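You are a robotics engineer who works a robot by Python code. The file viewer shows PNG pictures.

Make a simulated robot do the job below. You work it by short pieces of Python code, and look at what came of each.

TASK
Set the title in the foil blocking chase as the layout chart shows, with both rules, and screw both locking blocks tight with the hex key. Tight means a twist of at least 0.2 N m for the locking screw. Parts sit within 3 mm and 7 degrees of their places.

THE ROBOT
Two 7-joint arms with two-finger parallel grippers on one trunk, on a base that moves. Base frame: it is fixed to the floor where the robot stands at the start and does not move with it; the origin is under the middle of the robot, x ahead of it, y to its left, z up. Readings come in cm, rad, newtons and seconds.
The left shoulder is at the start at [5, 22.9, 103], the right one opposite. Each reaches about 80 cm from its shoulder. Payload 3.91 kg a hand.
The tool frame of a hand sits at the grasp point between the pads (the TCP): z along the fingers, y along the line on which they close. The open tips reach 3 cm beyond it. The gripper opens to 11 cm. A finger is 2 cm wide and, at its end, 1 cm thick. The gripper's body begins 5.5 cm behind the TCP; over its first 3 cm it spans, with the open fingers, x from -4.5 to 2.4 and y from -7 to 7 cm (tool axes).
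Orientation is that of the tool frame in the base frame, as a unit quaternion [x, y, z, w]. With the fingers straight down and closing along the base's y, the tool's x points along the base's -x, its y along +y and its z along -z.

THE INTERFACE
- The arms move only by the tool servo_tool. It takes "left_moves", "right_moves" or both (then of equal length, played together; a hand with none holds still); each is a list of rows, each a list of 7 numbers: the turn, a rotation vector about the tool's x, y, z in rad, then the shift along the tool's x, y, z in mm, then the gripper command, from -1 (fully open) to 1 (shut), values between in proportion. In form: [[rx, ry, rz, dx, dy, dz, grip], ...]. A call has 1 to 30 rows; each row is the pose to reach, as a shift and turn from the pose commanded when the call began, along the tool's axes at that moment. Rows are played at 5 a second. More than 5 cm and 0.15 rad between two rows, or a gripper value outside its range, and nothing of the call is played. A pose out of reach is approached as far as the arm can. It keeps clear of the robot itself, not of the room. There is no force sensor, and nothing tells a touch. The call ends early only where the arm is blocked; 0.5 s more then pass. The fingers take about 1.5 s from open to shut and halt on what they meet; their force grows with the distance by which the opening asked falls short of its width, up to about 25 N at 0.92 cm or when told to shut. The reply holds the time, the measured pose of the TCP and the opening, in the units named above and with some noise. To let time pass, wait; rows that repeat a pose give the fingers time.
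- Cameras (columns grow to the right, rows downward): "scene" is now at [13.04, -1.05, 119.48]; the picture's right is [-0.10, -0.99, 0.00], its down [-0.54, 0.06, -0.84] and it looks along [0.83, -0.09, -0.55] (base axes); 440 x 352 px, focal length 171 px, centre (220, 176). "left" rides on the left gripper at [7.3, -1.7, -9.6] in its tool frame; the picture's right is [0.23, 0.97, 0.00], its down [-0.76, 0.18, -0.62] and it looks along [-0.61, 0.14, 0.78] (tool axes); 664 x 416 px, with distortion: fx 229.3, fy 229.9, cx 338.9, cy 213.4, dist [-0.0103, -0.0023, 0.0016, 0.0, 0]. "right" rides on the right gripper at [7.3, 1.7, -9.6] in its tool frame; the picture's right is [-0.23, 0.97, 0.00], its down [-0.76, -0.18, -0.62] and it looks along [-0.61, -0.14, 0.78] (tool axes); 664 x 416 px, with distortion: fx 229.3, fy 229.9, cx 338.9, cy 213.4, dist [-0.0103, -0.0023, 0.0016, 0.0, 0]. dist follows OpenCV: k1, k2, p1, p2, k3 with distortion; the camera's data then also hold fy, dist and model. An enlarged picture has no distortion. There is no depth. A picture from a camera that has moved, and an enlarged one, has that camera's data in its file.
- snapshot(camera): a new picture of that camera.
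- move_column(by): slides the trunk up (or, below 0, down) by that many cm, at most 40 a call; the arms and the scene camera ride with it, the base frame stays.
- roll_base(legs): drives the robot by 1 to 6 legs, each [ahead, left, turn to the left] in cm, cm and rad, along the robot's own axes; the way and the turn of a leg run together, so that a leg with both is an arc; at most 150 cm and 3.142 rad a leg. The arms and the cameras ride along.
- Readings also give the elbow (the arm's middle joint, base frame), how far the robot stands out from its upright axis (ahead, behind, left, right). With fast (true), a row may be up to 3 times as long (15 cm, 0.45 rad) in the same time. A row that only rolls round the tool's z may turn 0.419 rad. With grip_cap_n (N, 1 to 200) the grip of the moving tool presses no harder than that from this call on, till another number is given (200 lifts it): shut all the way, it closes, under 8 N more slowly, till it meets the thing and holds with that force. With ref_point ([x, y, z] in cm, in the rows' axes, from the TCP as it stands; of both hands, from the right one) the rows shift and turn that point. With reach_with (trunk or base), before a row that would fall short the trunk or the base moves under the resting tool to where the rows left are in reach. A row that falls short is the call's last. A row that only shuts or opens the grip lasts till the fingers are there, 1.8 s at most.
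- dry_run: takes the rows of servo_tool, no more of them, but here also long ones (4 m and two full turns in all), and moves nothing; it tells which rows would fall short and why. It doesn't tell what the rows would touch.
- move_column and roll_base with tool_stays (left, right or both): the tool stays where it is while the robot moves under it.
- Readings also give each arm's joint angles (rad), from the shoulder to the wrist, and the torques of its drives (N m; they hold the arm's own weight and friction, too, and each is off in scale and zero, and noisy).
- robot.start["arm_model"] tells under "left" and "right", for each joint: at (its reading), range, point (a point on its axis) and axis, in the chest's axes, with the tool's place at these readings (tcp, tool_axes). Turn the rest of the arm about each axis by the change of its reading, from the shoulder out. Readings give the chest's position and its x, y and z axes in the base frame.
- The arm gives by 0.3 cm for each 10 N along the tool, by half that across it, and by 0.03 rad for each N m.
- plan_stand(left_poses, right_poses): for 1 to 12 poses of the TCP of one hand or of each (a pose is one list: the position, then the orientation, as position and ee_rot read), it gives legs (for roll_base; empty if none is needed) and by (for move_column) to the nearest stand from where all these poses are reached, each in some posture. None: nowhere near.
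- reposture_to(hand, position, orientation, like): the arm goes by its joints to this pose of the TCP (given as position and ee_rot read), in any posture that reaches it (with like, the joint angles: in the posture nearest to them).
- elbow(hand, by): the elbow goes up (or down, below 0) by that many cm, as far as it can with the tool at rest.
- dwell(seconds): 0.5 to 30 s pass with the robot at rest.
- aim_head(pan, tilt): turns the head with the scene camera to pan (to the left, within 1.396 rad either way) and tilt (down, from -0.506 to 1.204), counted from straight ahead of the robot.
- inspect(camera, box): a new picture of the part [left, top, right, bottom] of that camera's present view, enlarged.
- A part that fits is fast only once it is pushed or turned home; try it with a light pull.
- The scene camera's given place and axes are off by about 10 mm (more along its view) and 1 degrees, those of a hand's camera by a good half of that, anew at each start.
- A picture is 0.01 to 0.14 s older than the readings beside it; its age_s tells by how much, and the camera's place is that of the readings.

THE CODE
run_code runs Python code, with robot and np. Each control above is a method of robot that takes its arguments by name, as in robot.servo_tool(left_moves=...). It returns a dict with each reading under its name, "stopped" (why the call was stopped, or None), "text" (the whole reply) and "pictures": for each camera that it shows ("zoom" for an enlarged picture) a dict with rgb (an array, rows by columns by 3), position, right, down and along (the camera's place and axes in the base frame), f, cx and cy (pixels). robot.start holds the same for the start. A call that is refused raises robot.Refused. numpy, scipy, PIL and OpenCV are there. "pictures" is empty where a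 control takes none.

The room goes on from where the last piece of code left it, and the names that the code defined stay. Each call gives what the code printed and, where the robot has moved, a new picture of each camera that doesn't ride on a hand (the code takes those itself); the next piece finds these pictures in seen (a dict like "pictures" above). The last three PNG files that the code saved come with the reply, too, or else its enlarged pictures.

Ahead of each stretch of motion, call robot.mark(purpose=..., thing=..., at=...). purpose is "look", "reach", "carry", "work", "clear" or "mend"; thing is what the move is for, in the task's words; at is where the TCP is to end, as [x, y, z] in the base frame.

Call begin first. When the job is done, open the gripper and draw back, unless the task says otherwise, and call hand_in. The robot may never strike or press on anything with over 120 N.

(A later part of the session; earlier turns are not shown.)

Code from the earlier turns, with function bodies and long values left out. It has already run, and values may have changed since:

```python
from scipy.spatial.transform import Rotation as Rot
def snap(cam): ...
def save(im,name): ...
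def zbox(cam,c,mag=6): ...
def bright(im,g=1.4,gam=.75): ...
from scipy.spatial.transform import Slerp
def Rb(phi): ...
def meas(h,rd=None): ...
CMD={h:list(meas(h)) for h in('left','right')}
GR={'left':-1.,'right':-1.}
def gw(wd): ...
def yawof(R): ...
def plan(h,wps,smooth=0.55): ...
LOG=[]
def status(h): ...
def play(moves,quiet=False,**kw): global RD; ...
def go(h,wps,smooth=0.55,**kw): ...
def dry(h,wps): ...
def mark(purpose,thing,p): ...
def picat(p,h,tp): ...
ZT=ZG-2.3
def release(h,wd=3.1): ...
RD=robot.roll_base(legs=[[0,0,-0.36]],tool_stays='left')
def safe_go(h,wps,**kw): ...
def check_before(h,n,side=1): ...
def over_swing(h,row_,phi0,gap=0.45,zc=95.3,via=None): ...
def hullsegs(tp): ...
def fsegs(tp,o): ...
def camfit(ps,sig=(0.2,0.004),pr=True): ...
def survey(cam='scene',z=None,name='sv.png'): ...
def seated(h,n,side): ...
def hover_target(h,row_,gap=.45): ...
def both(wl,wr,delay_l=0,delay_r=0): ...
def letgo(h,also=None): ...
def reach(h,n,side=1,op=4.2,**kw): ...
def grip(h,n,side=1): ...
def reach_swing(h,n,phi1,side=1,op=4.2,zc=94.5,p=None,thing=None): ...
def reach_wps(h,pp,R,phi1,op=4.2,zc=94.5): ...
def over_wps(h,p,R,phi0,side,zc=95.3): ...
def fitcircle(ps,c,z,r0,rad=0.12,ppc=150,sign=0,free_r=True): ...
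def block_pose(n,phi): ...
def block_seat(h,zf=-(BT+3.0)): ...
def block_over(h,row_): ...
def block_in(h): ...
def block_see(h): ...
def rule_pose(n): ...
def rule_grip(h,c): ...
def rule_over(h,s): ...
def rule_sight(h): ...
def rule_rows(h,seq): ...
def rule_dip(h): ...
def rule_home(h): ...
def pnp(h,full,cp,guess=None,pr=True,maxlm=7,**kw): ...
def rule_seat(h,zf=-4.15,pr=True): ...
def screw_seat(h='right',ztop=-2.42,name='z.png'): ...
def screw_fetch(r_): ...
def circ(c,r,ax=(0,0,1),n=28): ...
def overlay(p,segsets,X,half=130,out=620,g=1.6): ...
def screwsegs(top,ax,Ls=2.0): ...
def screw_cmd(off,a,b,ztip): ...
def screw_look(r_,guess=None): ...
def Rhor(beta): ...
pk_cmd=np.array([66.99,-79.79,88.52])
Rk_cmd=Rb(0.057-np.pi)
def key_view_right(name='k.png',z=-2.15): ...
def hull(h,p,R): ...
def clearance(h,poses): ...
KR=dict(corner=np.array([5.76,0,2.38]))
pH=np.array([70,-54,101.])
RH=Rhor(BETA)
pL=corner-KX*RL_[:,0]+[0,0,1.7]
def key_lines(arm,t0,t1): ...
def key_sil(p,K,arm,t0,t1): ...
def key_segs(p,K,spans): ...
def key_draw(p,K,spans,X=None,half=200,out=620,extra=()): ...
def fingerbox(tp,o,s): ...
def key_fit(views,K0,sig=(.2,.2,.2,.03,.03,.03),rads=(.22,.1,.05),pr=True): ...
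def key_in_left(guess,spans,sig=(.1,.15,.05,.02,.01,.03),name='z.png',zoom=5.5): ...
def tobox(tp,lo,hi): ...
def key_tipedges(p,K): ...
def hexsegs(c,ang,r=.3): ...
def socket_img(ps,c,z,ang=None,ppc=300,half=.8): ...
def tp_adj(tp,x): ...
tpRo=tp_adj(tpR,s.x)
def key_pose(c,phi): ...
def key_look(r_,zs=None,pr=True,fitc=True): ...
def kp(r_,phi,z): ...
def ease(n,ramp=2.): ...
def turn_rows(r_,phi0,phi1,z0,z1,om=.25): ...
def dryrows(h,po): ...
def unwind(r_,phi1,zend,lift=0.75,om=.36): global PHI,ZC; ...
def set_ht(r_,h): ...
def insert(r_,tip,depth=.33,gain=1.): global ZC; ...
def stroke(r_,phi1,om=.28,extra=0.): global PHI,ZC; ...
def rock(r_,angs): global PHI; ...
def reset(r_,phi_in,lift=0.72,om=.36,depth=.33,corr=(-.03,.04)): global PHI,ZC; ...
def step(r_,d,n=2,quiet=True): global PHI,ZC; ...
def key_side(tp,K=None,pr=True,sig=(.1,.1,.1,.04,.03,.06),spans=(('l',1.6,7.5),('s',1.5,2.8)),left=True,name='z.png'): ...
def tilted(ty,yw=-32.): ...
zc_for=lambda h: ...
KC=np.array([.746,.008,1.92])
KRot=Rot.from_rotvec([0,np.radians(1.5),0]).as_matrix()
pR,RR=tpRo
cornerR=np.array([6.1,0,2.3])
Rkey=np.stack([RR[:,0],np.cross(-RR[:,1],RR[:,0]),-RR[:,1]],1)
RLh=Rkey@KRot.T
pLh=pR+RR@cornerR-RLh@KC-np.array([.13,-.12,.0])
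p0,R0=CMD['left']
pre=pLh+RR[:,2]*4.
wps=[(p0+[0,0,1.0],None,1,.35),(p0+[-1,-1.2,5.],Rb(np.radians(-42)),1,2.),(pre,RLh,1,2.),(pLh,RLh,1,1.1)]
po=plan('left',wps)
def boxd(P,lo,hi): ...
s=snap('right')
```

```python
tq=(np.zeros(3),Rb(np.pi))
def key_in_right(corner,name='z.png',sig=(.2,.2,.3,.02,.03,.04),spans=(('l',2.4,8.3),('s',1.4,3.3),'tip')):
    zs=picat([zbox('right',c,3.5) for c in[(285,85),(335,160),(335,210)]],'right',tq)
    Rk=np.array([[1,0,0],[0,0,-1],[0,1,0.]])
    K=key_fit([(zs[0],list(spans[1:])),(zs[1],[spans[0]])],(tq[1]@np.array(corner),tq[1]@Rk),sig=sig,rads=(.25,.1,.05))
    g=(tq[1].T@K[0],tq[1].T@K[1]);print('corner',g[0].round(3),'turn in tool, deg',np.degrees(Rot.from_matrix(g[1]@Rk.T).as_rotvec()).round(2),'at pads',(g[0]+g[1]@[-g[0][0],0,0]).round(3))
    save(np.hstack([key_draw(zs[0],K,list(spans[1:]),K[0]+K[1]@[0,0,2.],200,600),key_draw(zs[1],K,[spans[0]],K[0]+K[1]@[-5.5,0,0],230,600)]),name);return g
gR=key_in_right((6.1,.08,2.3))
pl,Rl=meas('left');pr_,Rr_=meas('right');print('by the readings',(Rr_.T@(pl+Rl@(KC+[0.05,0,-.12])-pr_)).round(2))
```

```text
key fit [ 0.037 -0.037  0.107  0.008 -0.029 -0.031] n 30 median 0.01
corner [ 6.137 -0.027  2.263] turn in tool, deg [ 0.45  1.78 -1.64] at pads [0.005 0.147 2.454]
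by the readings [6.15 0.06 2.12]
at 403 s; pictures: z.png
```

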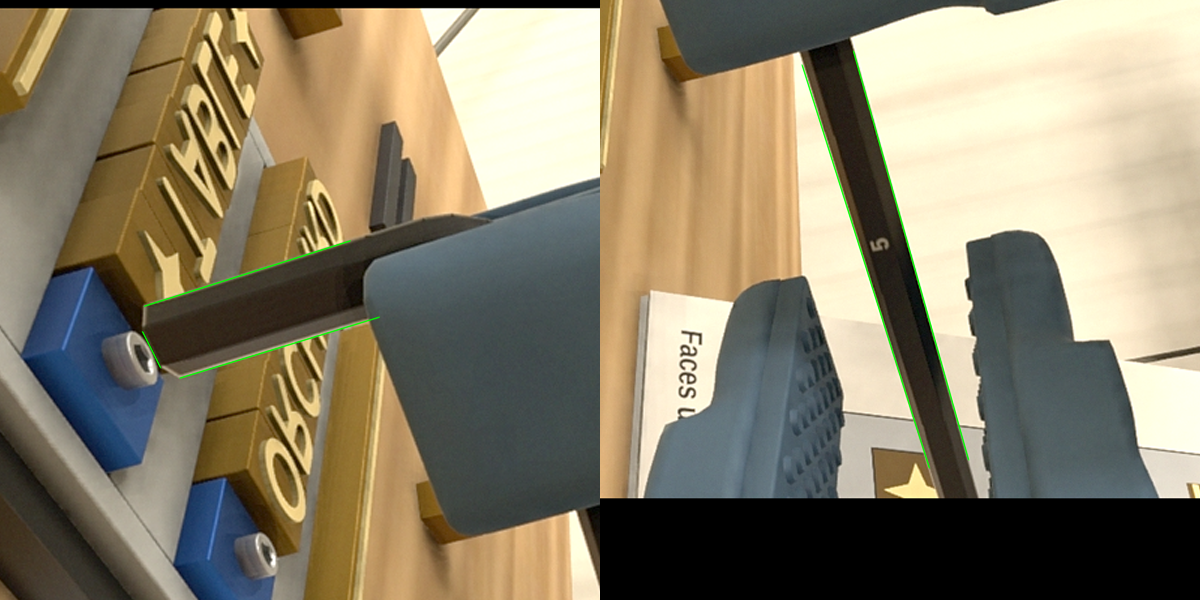

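```python
p0,R0=CMD['left'];cw=p0+R0@KC;R1=R0@KRot;p1=cw-R1@KC+[0,0,.02]
pr0,Rr0=CMD['right']
mark('reach','hex key, right hand takes it',pr0)
play({'left':[(p1,R1,1),(p1,R1,1)],'right':[(pr0,Rr0,gw(1.4)),(pr0,Rr0,1)]})
if RD['right_gripper_width']>.6:
    play({'right':[(pr0,Rr0,1)]*2})
print(RD['right_gripper_width'])
if .35<RD['right_gripper_width']<.6:
    mark('clear','let go of the hex key with the left hand',p1)
    release('left',2.4);print(status('left'));print(status('right'))
gR=key_in_right((6.14,0,2.26))
```

```text
left t=403.2 meas [ 61.63 -56.36 100.89] yaw -19.4 | meas-cmd [ 0.   -0.1   0.12] rot [-0.003 -0.003  0.004] | open 0.42 | q [ 1.8  -0.38 -1.89  1.25 -1.24  1.27 -1.57]
right t=403.2 meas [ 65.96 -60.17  99.  ] yaw 76.7 | meas-cmd [-0.04 -0.17  0.  ] rot [-0.    -0.001  0.003] | open 0.50 | q [ 1.44  1.08 -2.19  1.56 -2.86 -1.2  -0.8 ]
0.5
left t=404.0 meas [ 61.64 -56.36 100.89] yaw -19.4 | meas-cmd [ 0.01 -0.1   0.12] rot [-0.003 -0.003  0.004] | open 2.45 | q [ 1.8  -0.38 -1.89  1.25 -1.24  1.27 -1.57]
right t=404.0 meas [ 65.96 -60.16  98.99] yaw 76.7 | meas-cmd [-0.04 -0.16 -0.01] rot [-0.    -0.001  0.003] | open 0.50 | q [ 1.44  1.08 -2.19  1.56 -2.86 -1.2  -0.8 ]
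key fit [-0.028  0.157 -0.052 -0.003  0.015  0.008] n 26 median 0.011
corner [6.112 0.052 2.417] turn in tool, deg [-0.2  -0.46  0.88] at pads [ 1.000e-03 -4.200e-02  2.368e+00]
at 404 s; pictures: scene, z.png
```

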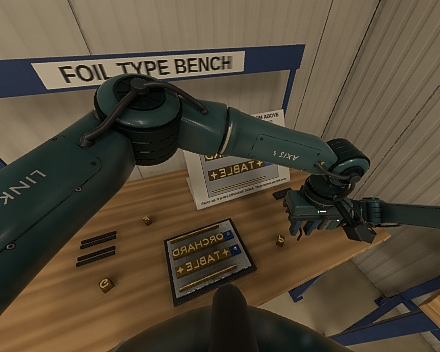

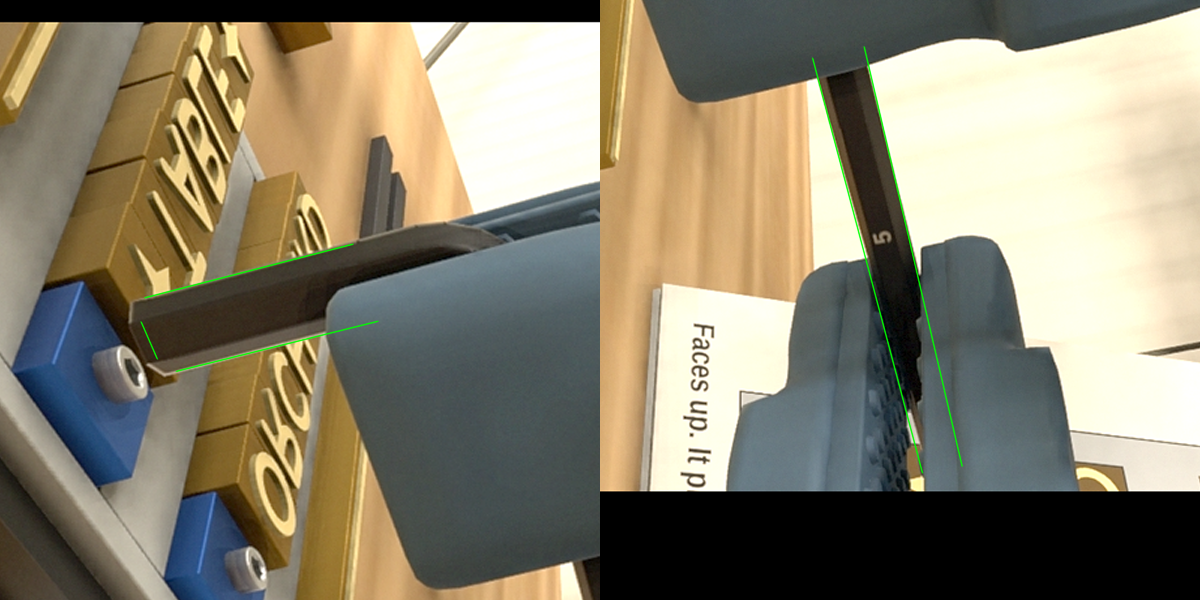

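```python
p0,R0=CMD['left'];pr0,Rr0=CMD['right']
print('turn',np.degrees(Rot.from_matrix(Rr0.T@Rk_cmd).magnitude()),Rot.from_matrix(Rk_cmd@Rr0.T).as_rotvec().round(2),Rot.from_matrix(Rk_cmd@RH.T).as_rotvec().round(2))
pk=np.array(pk_cmd);pend=np.array([61.,-12,106])
wl=[(p0+[0,0,3.2],None,None,1.5),(p0+[0,6,5.5],None,None,3.),(pend,None,gw(6),4.2)]
wr=[(pr0+[0,-2,1],None,1,1.5),(pk+[0,0,6],Rk_cmd,1,3.),(pk+[0,0,1.2],Rk_cmd,1,1.6)]
PR=plan('right',wr);print(len(PR),dry('right',wr),clearance('right',PR));print(dry('left',wl),clearance('left',plan('left',wl)))
print('key lowest',min(min((p+R@np.array(x))[2] for x in([6.1,0,2.4],[6.1,-3.3,2.4],[-3.2,0,2.4])) for p,R,g in PR))
PL=plan('left',wl);PRd=[(pr0,Rr0,1)]*4+PR
from scipy.spatial.distance import cdist
print([round(cdist(hull('left',*PL[min(i,len(PL)-1)][:2]),hull('right',*PRd[i][:2])).min(),1) for i in range(14)])
```

```text
turn 163.60547606835078 [ 0.3   2.02 -2.  ] [ 0.53  1.87 -1.84]
28 right hand would fall short: row 12, 13, 14, 15, 16, 17, 18, 19, 20, 21, 22, 23, 24, 25, 26, 27, 28 (row 12: joint 3, 5 at its end (1 is at the shoulder); short by 1.0 cm and 0.14 rad; another posture of the arm reaches the last pose; with reach_with the robot looks for a place from which the rows are in reach) over bench 1.9, before chart 15.9, from robot axis 43.5
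left hand would fall short: row 12, 13, 14, 15, 16 (row 12: the arm would meet the robot's body; short by 2.3 cm and 0.0 rad; the last pose is in reach with the trunk moved by -20.0 cm; with reach_with the robot looks for a place from which the rows are in reach) over bench 13.1, before chart 27.4, from robot axis 15.4
key lowest 87.32
[np.float64(2.6), np.float64(3.4), np.float64(3.6), np.float64(4.2), np.float64(5.8), np.float64(9.3), np.float64(14.0), np.float64(18.0), np.float64(22.4), np.float64(27.1), np.float64(31.9), np.float64(36.9), np.float64(40.5), np.float64(44.1)]
at 404 s; pictures: scene
```

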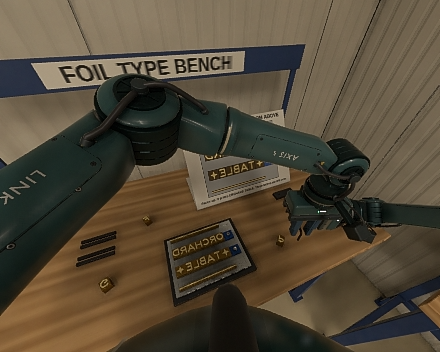

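```python
pend=np.array([75.,-15,104])
wl=[(p0+[0,0,3.2],None,None,1.5),(p0+[3,6,5.],None,None,3.),(pend,None,gw(6),4.2)]
print(dry('left',wl),clearance('left',plan('left',wl)))
sl=lambda A,B_,s:Slerp([0,1],Rot.from_matrix([A,B_]))(s).as_matrix()
ok=[]
for pm,Rm,nm in[([69,-60,100],sl(RH,Rk_cmd,.15),'a'),([69,-62,99.5],sl(RH,Rk_cmd,.3),'b'),([68.5,-66,98],sl(RH,Rk_cmd,.45),'c'),([70,-60,100],RH,'d'),([68,-64,99],sl(Rr0,Rk_cmd,.5),'e'),([70,-62,99],sl(Rhor(np.radians(40)),Rk_cmd,.2),'f')]:
    wr=[(np.array(pm,float),Rm,1,3.),(pk+[0,0,6],Rk_cmd,1,3.),(pk+[0,0,1.2],Rk_cmd,1,1.6)]
    t=dry('right',wr);print(nm,len(plan('right',wr)),t[:230],clearance('right',plan('right',wr)))
    if 'every row' in t: ok.append((nm,wr))
```

```text
every row is in reach over bench 13.1, before chart 23.4, from robot axis 24.9
a 27 every row is in reach over bench 1.9, before chart 15.9, from robot axis 38.7
b 27 every row is in reach over bench 1.9, before chart 15.9, from robot axis 39.0
c 27 every row is in reach over bench 1.9, before chart 15.9, from robot axis 40.6
d 27 every row is in reach over bench 1.9, before chart 15.9, from robot axis 41.3
e 27 right hand would fall short: row 12 (row 12: joint 3, 5 at its end (1 is at the shoulder); short by 0.6 cm and 0.105 rad; another posture of the arm reaches the last pose; with reach_with the robot looks for a place from which the over bench 1.9, before chart 15.9, from robot axis 40.2
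f 27 right hand would fall short: row 19, 20, 21, 22, 23, 24, 25, 26, 27 (row 19: joint 3, 7 at its end (1 is at the shoulder); short by 0.7 cm and 0.07 rad; another posture of the arm reaches the last pose; with reach_with the robot l over bench 1.9, before chart 15.9, from robot axis 38.0
at 404 s; pictures: scene
```

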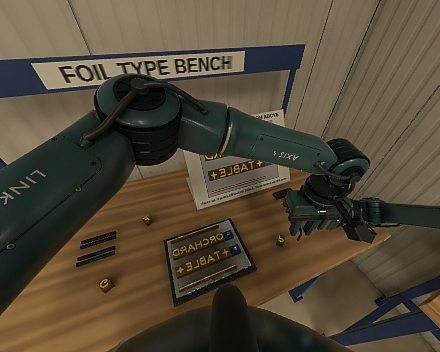

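```python
wr=dict(ok)['b'];PR=plan('right',wr);PL=plan('left',wl);D=4;PRd=[(pr0,Rr0,1)]*D+PR
print([round(float(cdist(hull('left',*PL[min(i,len(PL)-1)][:2]),hull('right',*PRd[i][:2])).min()),1) for i in range(14)])
print('left z',[round(float(p[2]),1) for p,R,g in PL[:7]])
print('right lowest',[round(float(hull('right',p,R)[:,2].min()-ZT),1) for p,R,g in PR])
mark('carry','hex key back to its rests',pk+[0,0,1.2])
both(wl,wr,0,D)
gR=key_in_right((6.11,0,2.38),spans=(('l',1.,4.6),('s',.9,3.3),'tip'))
save(bright(snap('right')['rgb'],1.5),'r.png')
```

```text
[2.6, 3.4, 3.5, 3.3, 4.0, 6.6, 10.5, 14.4, 17.6, 21.2, 25.2, 29.3, 32.6, 36.7]
left z [101.0, 102.1, 103.4, 104.4, 105.2, 105.6, 105.5]
right lowest [8.4, 8.4, 8.5, 8.7, 9.0, 9.3, 9.7, 10.2, 10.6, 10.8, 10.7, 10.3, 9.8, 9.4, 9.0, 8.6, 8.2, 7.9, 7.6, 7.3, 7.1, 6.8, 6.2, 4.8, 3.2, 2.1, 1.9]
rows 31 closest hands 6.1
left t=411.2 meas [ 75.07 -15.14 103.86] yaw -19.5 | meas-cmd [ 0.07 -0.14 -0.14] rot [-0.007 -0.002  0.002] | open 5.94 | q [ 2.11  1.1  -2.15  2.32 -1.46  1.34 -1.98]
right t=411.2 meas [ 67.07 -79.88  89.62] yaw -176.8 | meas-cmd [ 0.08 -0.09 -0.1 ] rot [ 0.004 -0.004 -0.001] | open 0.50 | q [ 0.94  1.01 -1.08  1.44 -1.88  1.46 -0.05]
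key fit [ 0.045 -0.055 -0.002  0.003 -0.002 -0.017] n 28 median 0.01
corner [6.155e+00 2.000e-03 2.325e+00] turn in tool, deg [ 0.18  0.98 -0.09] at pads [1.00e-03 1.20e-02 2.43e+00]
at 411 s; pictures: scene, z.png, r.png
```

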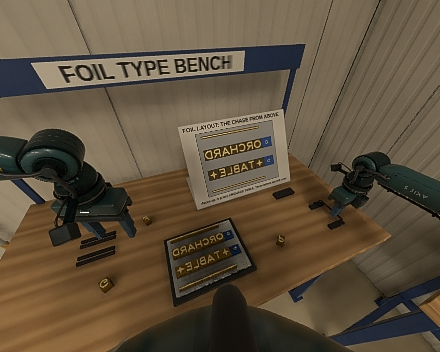

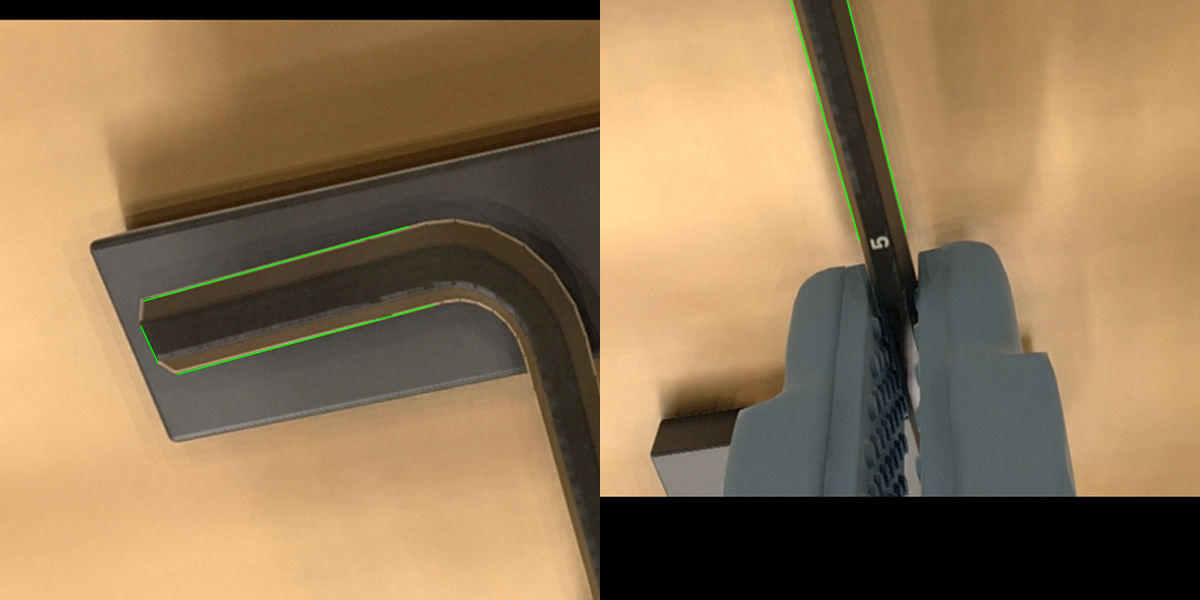

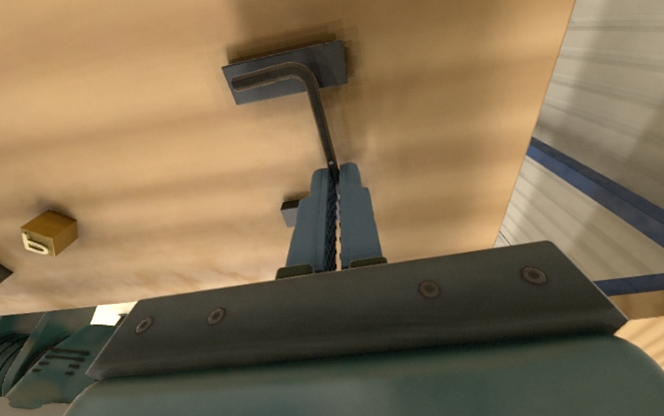

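```python
pd=pk+[-.15,0,0]
mark('carry','hex key back on its rests',pd)
go('right',[(pd+[0,0,.3],None,1,.6),(pd,None,1,.25)])
print(RD['right_joint torques'])
save(bright(zbox('right',(285,85),3)['rgb'],1.2),'z.png')
pe=pk+[-1,0,13]
mark('clear','let go of the hex key and draw back',pe)
release('right',2.2)
safe_go('right',[(pd+[0,0,3],None,gw(2.2),1.5),(pe,None,gw(6),3.5)])
save(bright(snap('right')['rgb'],1.5),'r.png')
```

```text
right t=412.3 meas [ 66.87 -79.83  88.43] yaw -176.7 | meas-cmd [ 0.03 -0.04 -0.09] rot [ 0.002 -0.006  0.001] | open 0.50 | q [ 0.92  1.01 -1.09  1.44 -1.89  1.44 -0.06]
[16.19, 7.26, 4.56, 2.15, 0.04, 0.12, 0.11]
right t=414.7 meas [ 66.16 -79.72 101.71] yaw -176.7 | meas-cmd [0.17 0.07 0.19] rot [ 0.004 -0.002  0.001] | open 5.97 | q [ 1.11  1.09 -0.99  1.58 -1.78  1.73 -0.01]
at 415 s; pictures: scene, z.png, r.png
```

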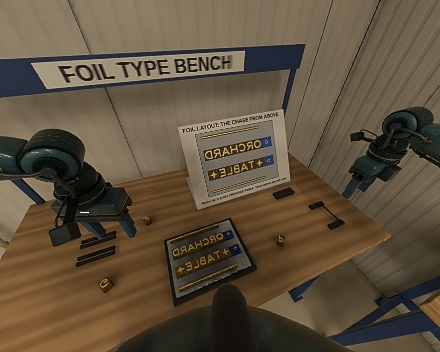

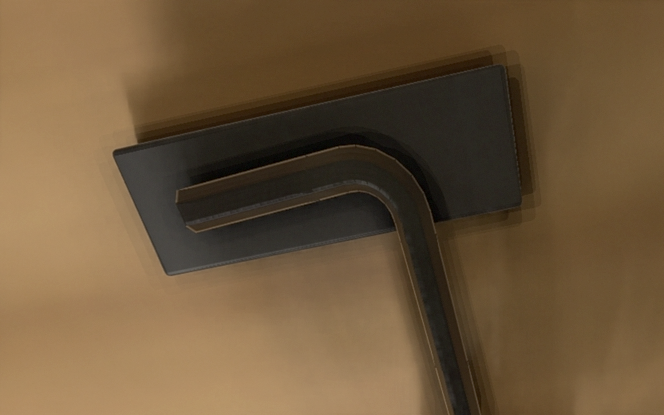

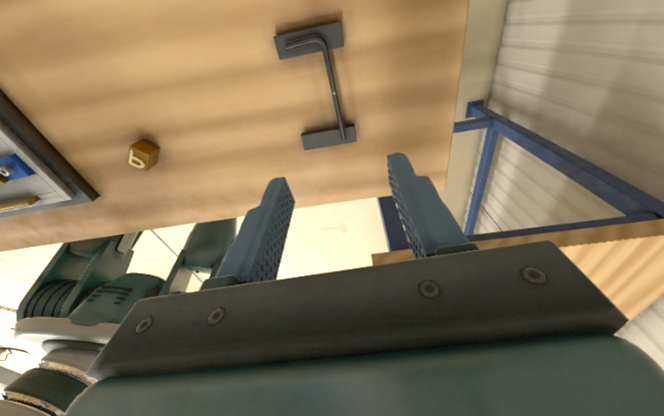

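```python
survey()
save(np.hstack([bright(zbox('scene',(212,262),3.6)['rgb'],1.6),bright(zbox('scene',(236,160),3.2)['rgb'],1.4)]),'final.png')
```

```text
camfit [ 0.023 -0.007  0.012  0.     0.    -0.001] 4 0.08
D [2.545 8.304] yaw 0.006 q 0.97 from 9.365 to 7.242
R [2.496 6.194] yaw 0.003 q 0.97 from 7.210 to 5.177
A [2.472 3.956] yaw -0.003 q 0.97 from 5.121 to 2.791
H [2.472 1.644] yaw -0.003 q 0.98 from 2.744 to 0.544
C [ 2.54  -0.578] yaw 0.000 q 0.97 from 0.507 to -1.663
R2 [ 2.498 -2.715] yaw 0.005 q 0.97 from -1.675 to -3.755
O [ 2.54  -4.995] yaw -0.009 q 0.98 from -3.800 to -6.190
s2 [-2.512  8.014] yaw 0.007 q 0.98 from 9.364 to 6.664
E [-2.457  5.726] yaw -0.000 q 0.98 from 6.666 to 4.786
L [-2.507  3.857] yaw -0.003 q 0.98 from 4.797 to 2.917
B [-2.444  1.922] yaw -0.007 q 0.97 from 2.922 to 0.922
A2 [-2.534 -0.249] yaw -0.005 q 0.98 from 0.946 to -1.444
T [-2.468 -2.431] yaw -0.006 q 0.98 from -1.391 to -3.471
s1 [-2.504 -4.854] yaw 0.003 q 0.98 from -3.504 to -6.204
at 415 s; pictures: sv.png, final.png
```

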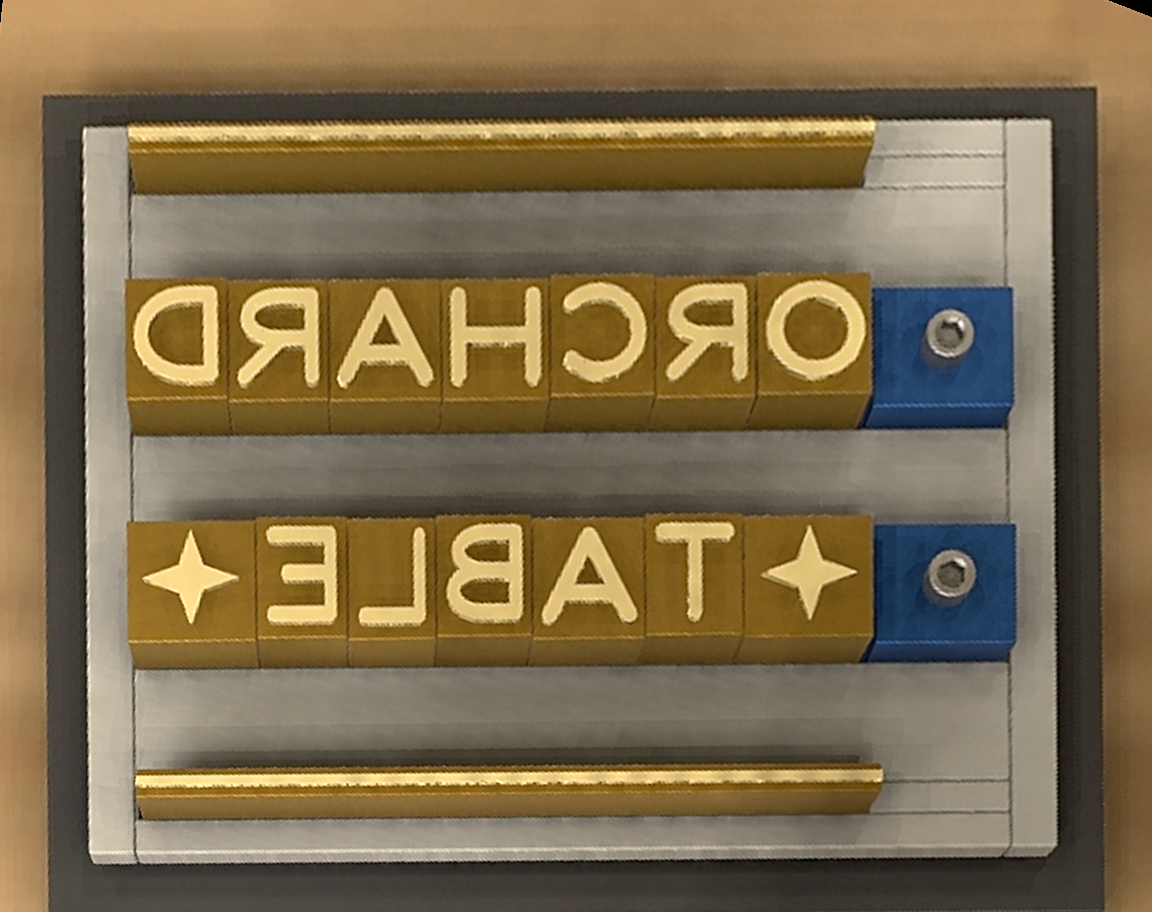

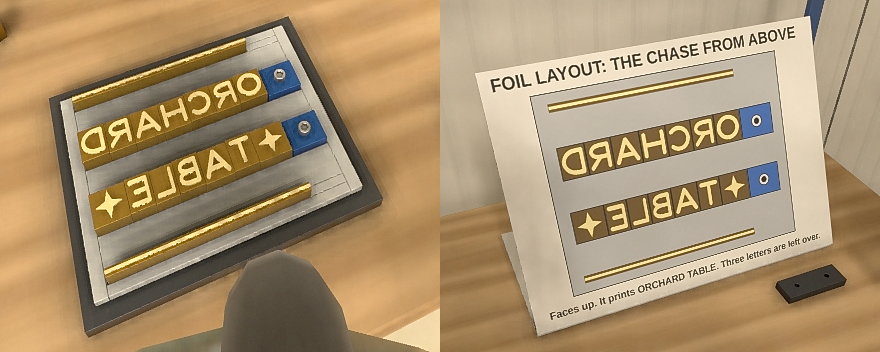

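Request:
hand_in()

```text
Handed in.
```

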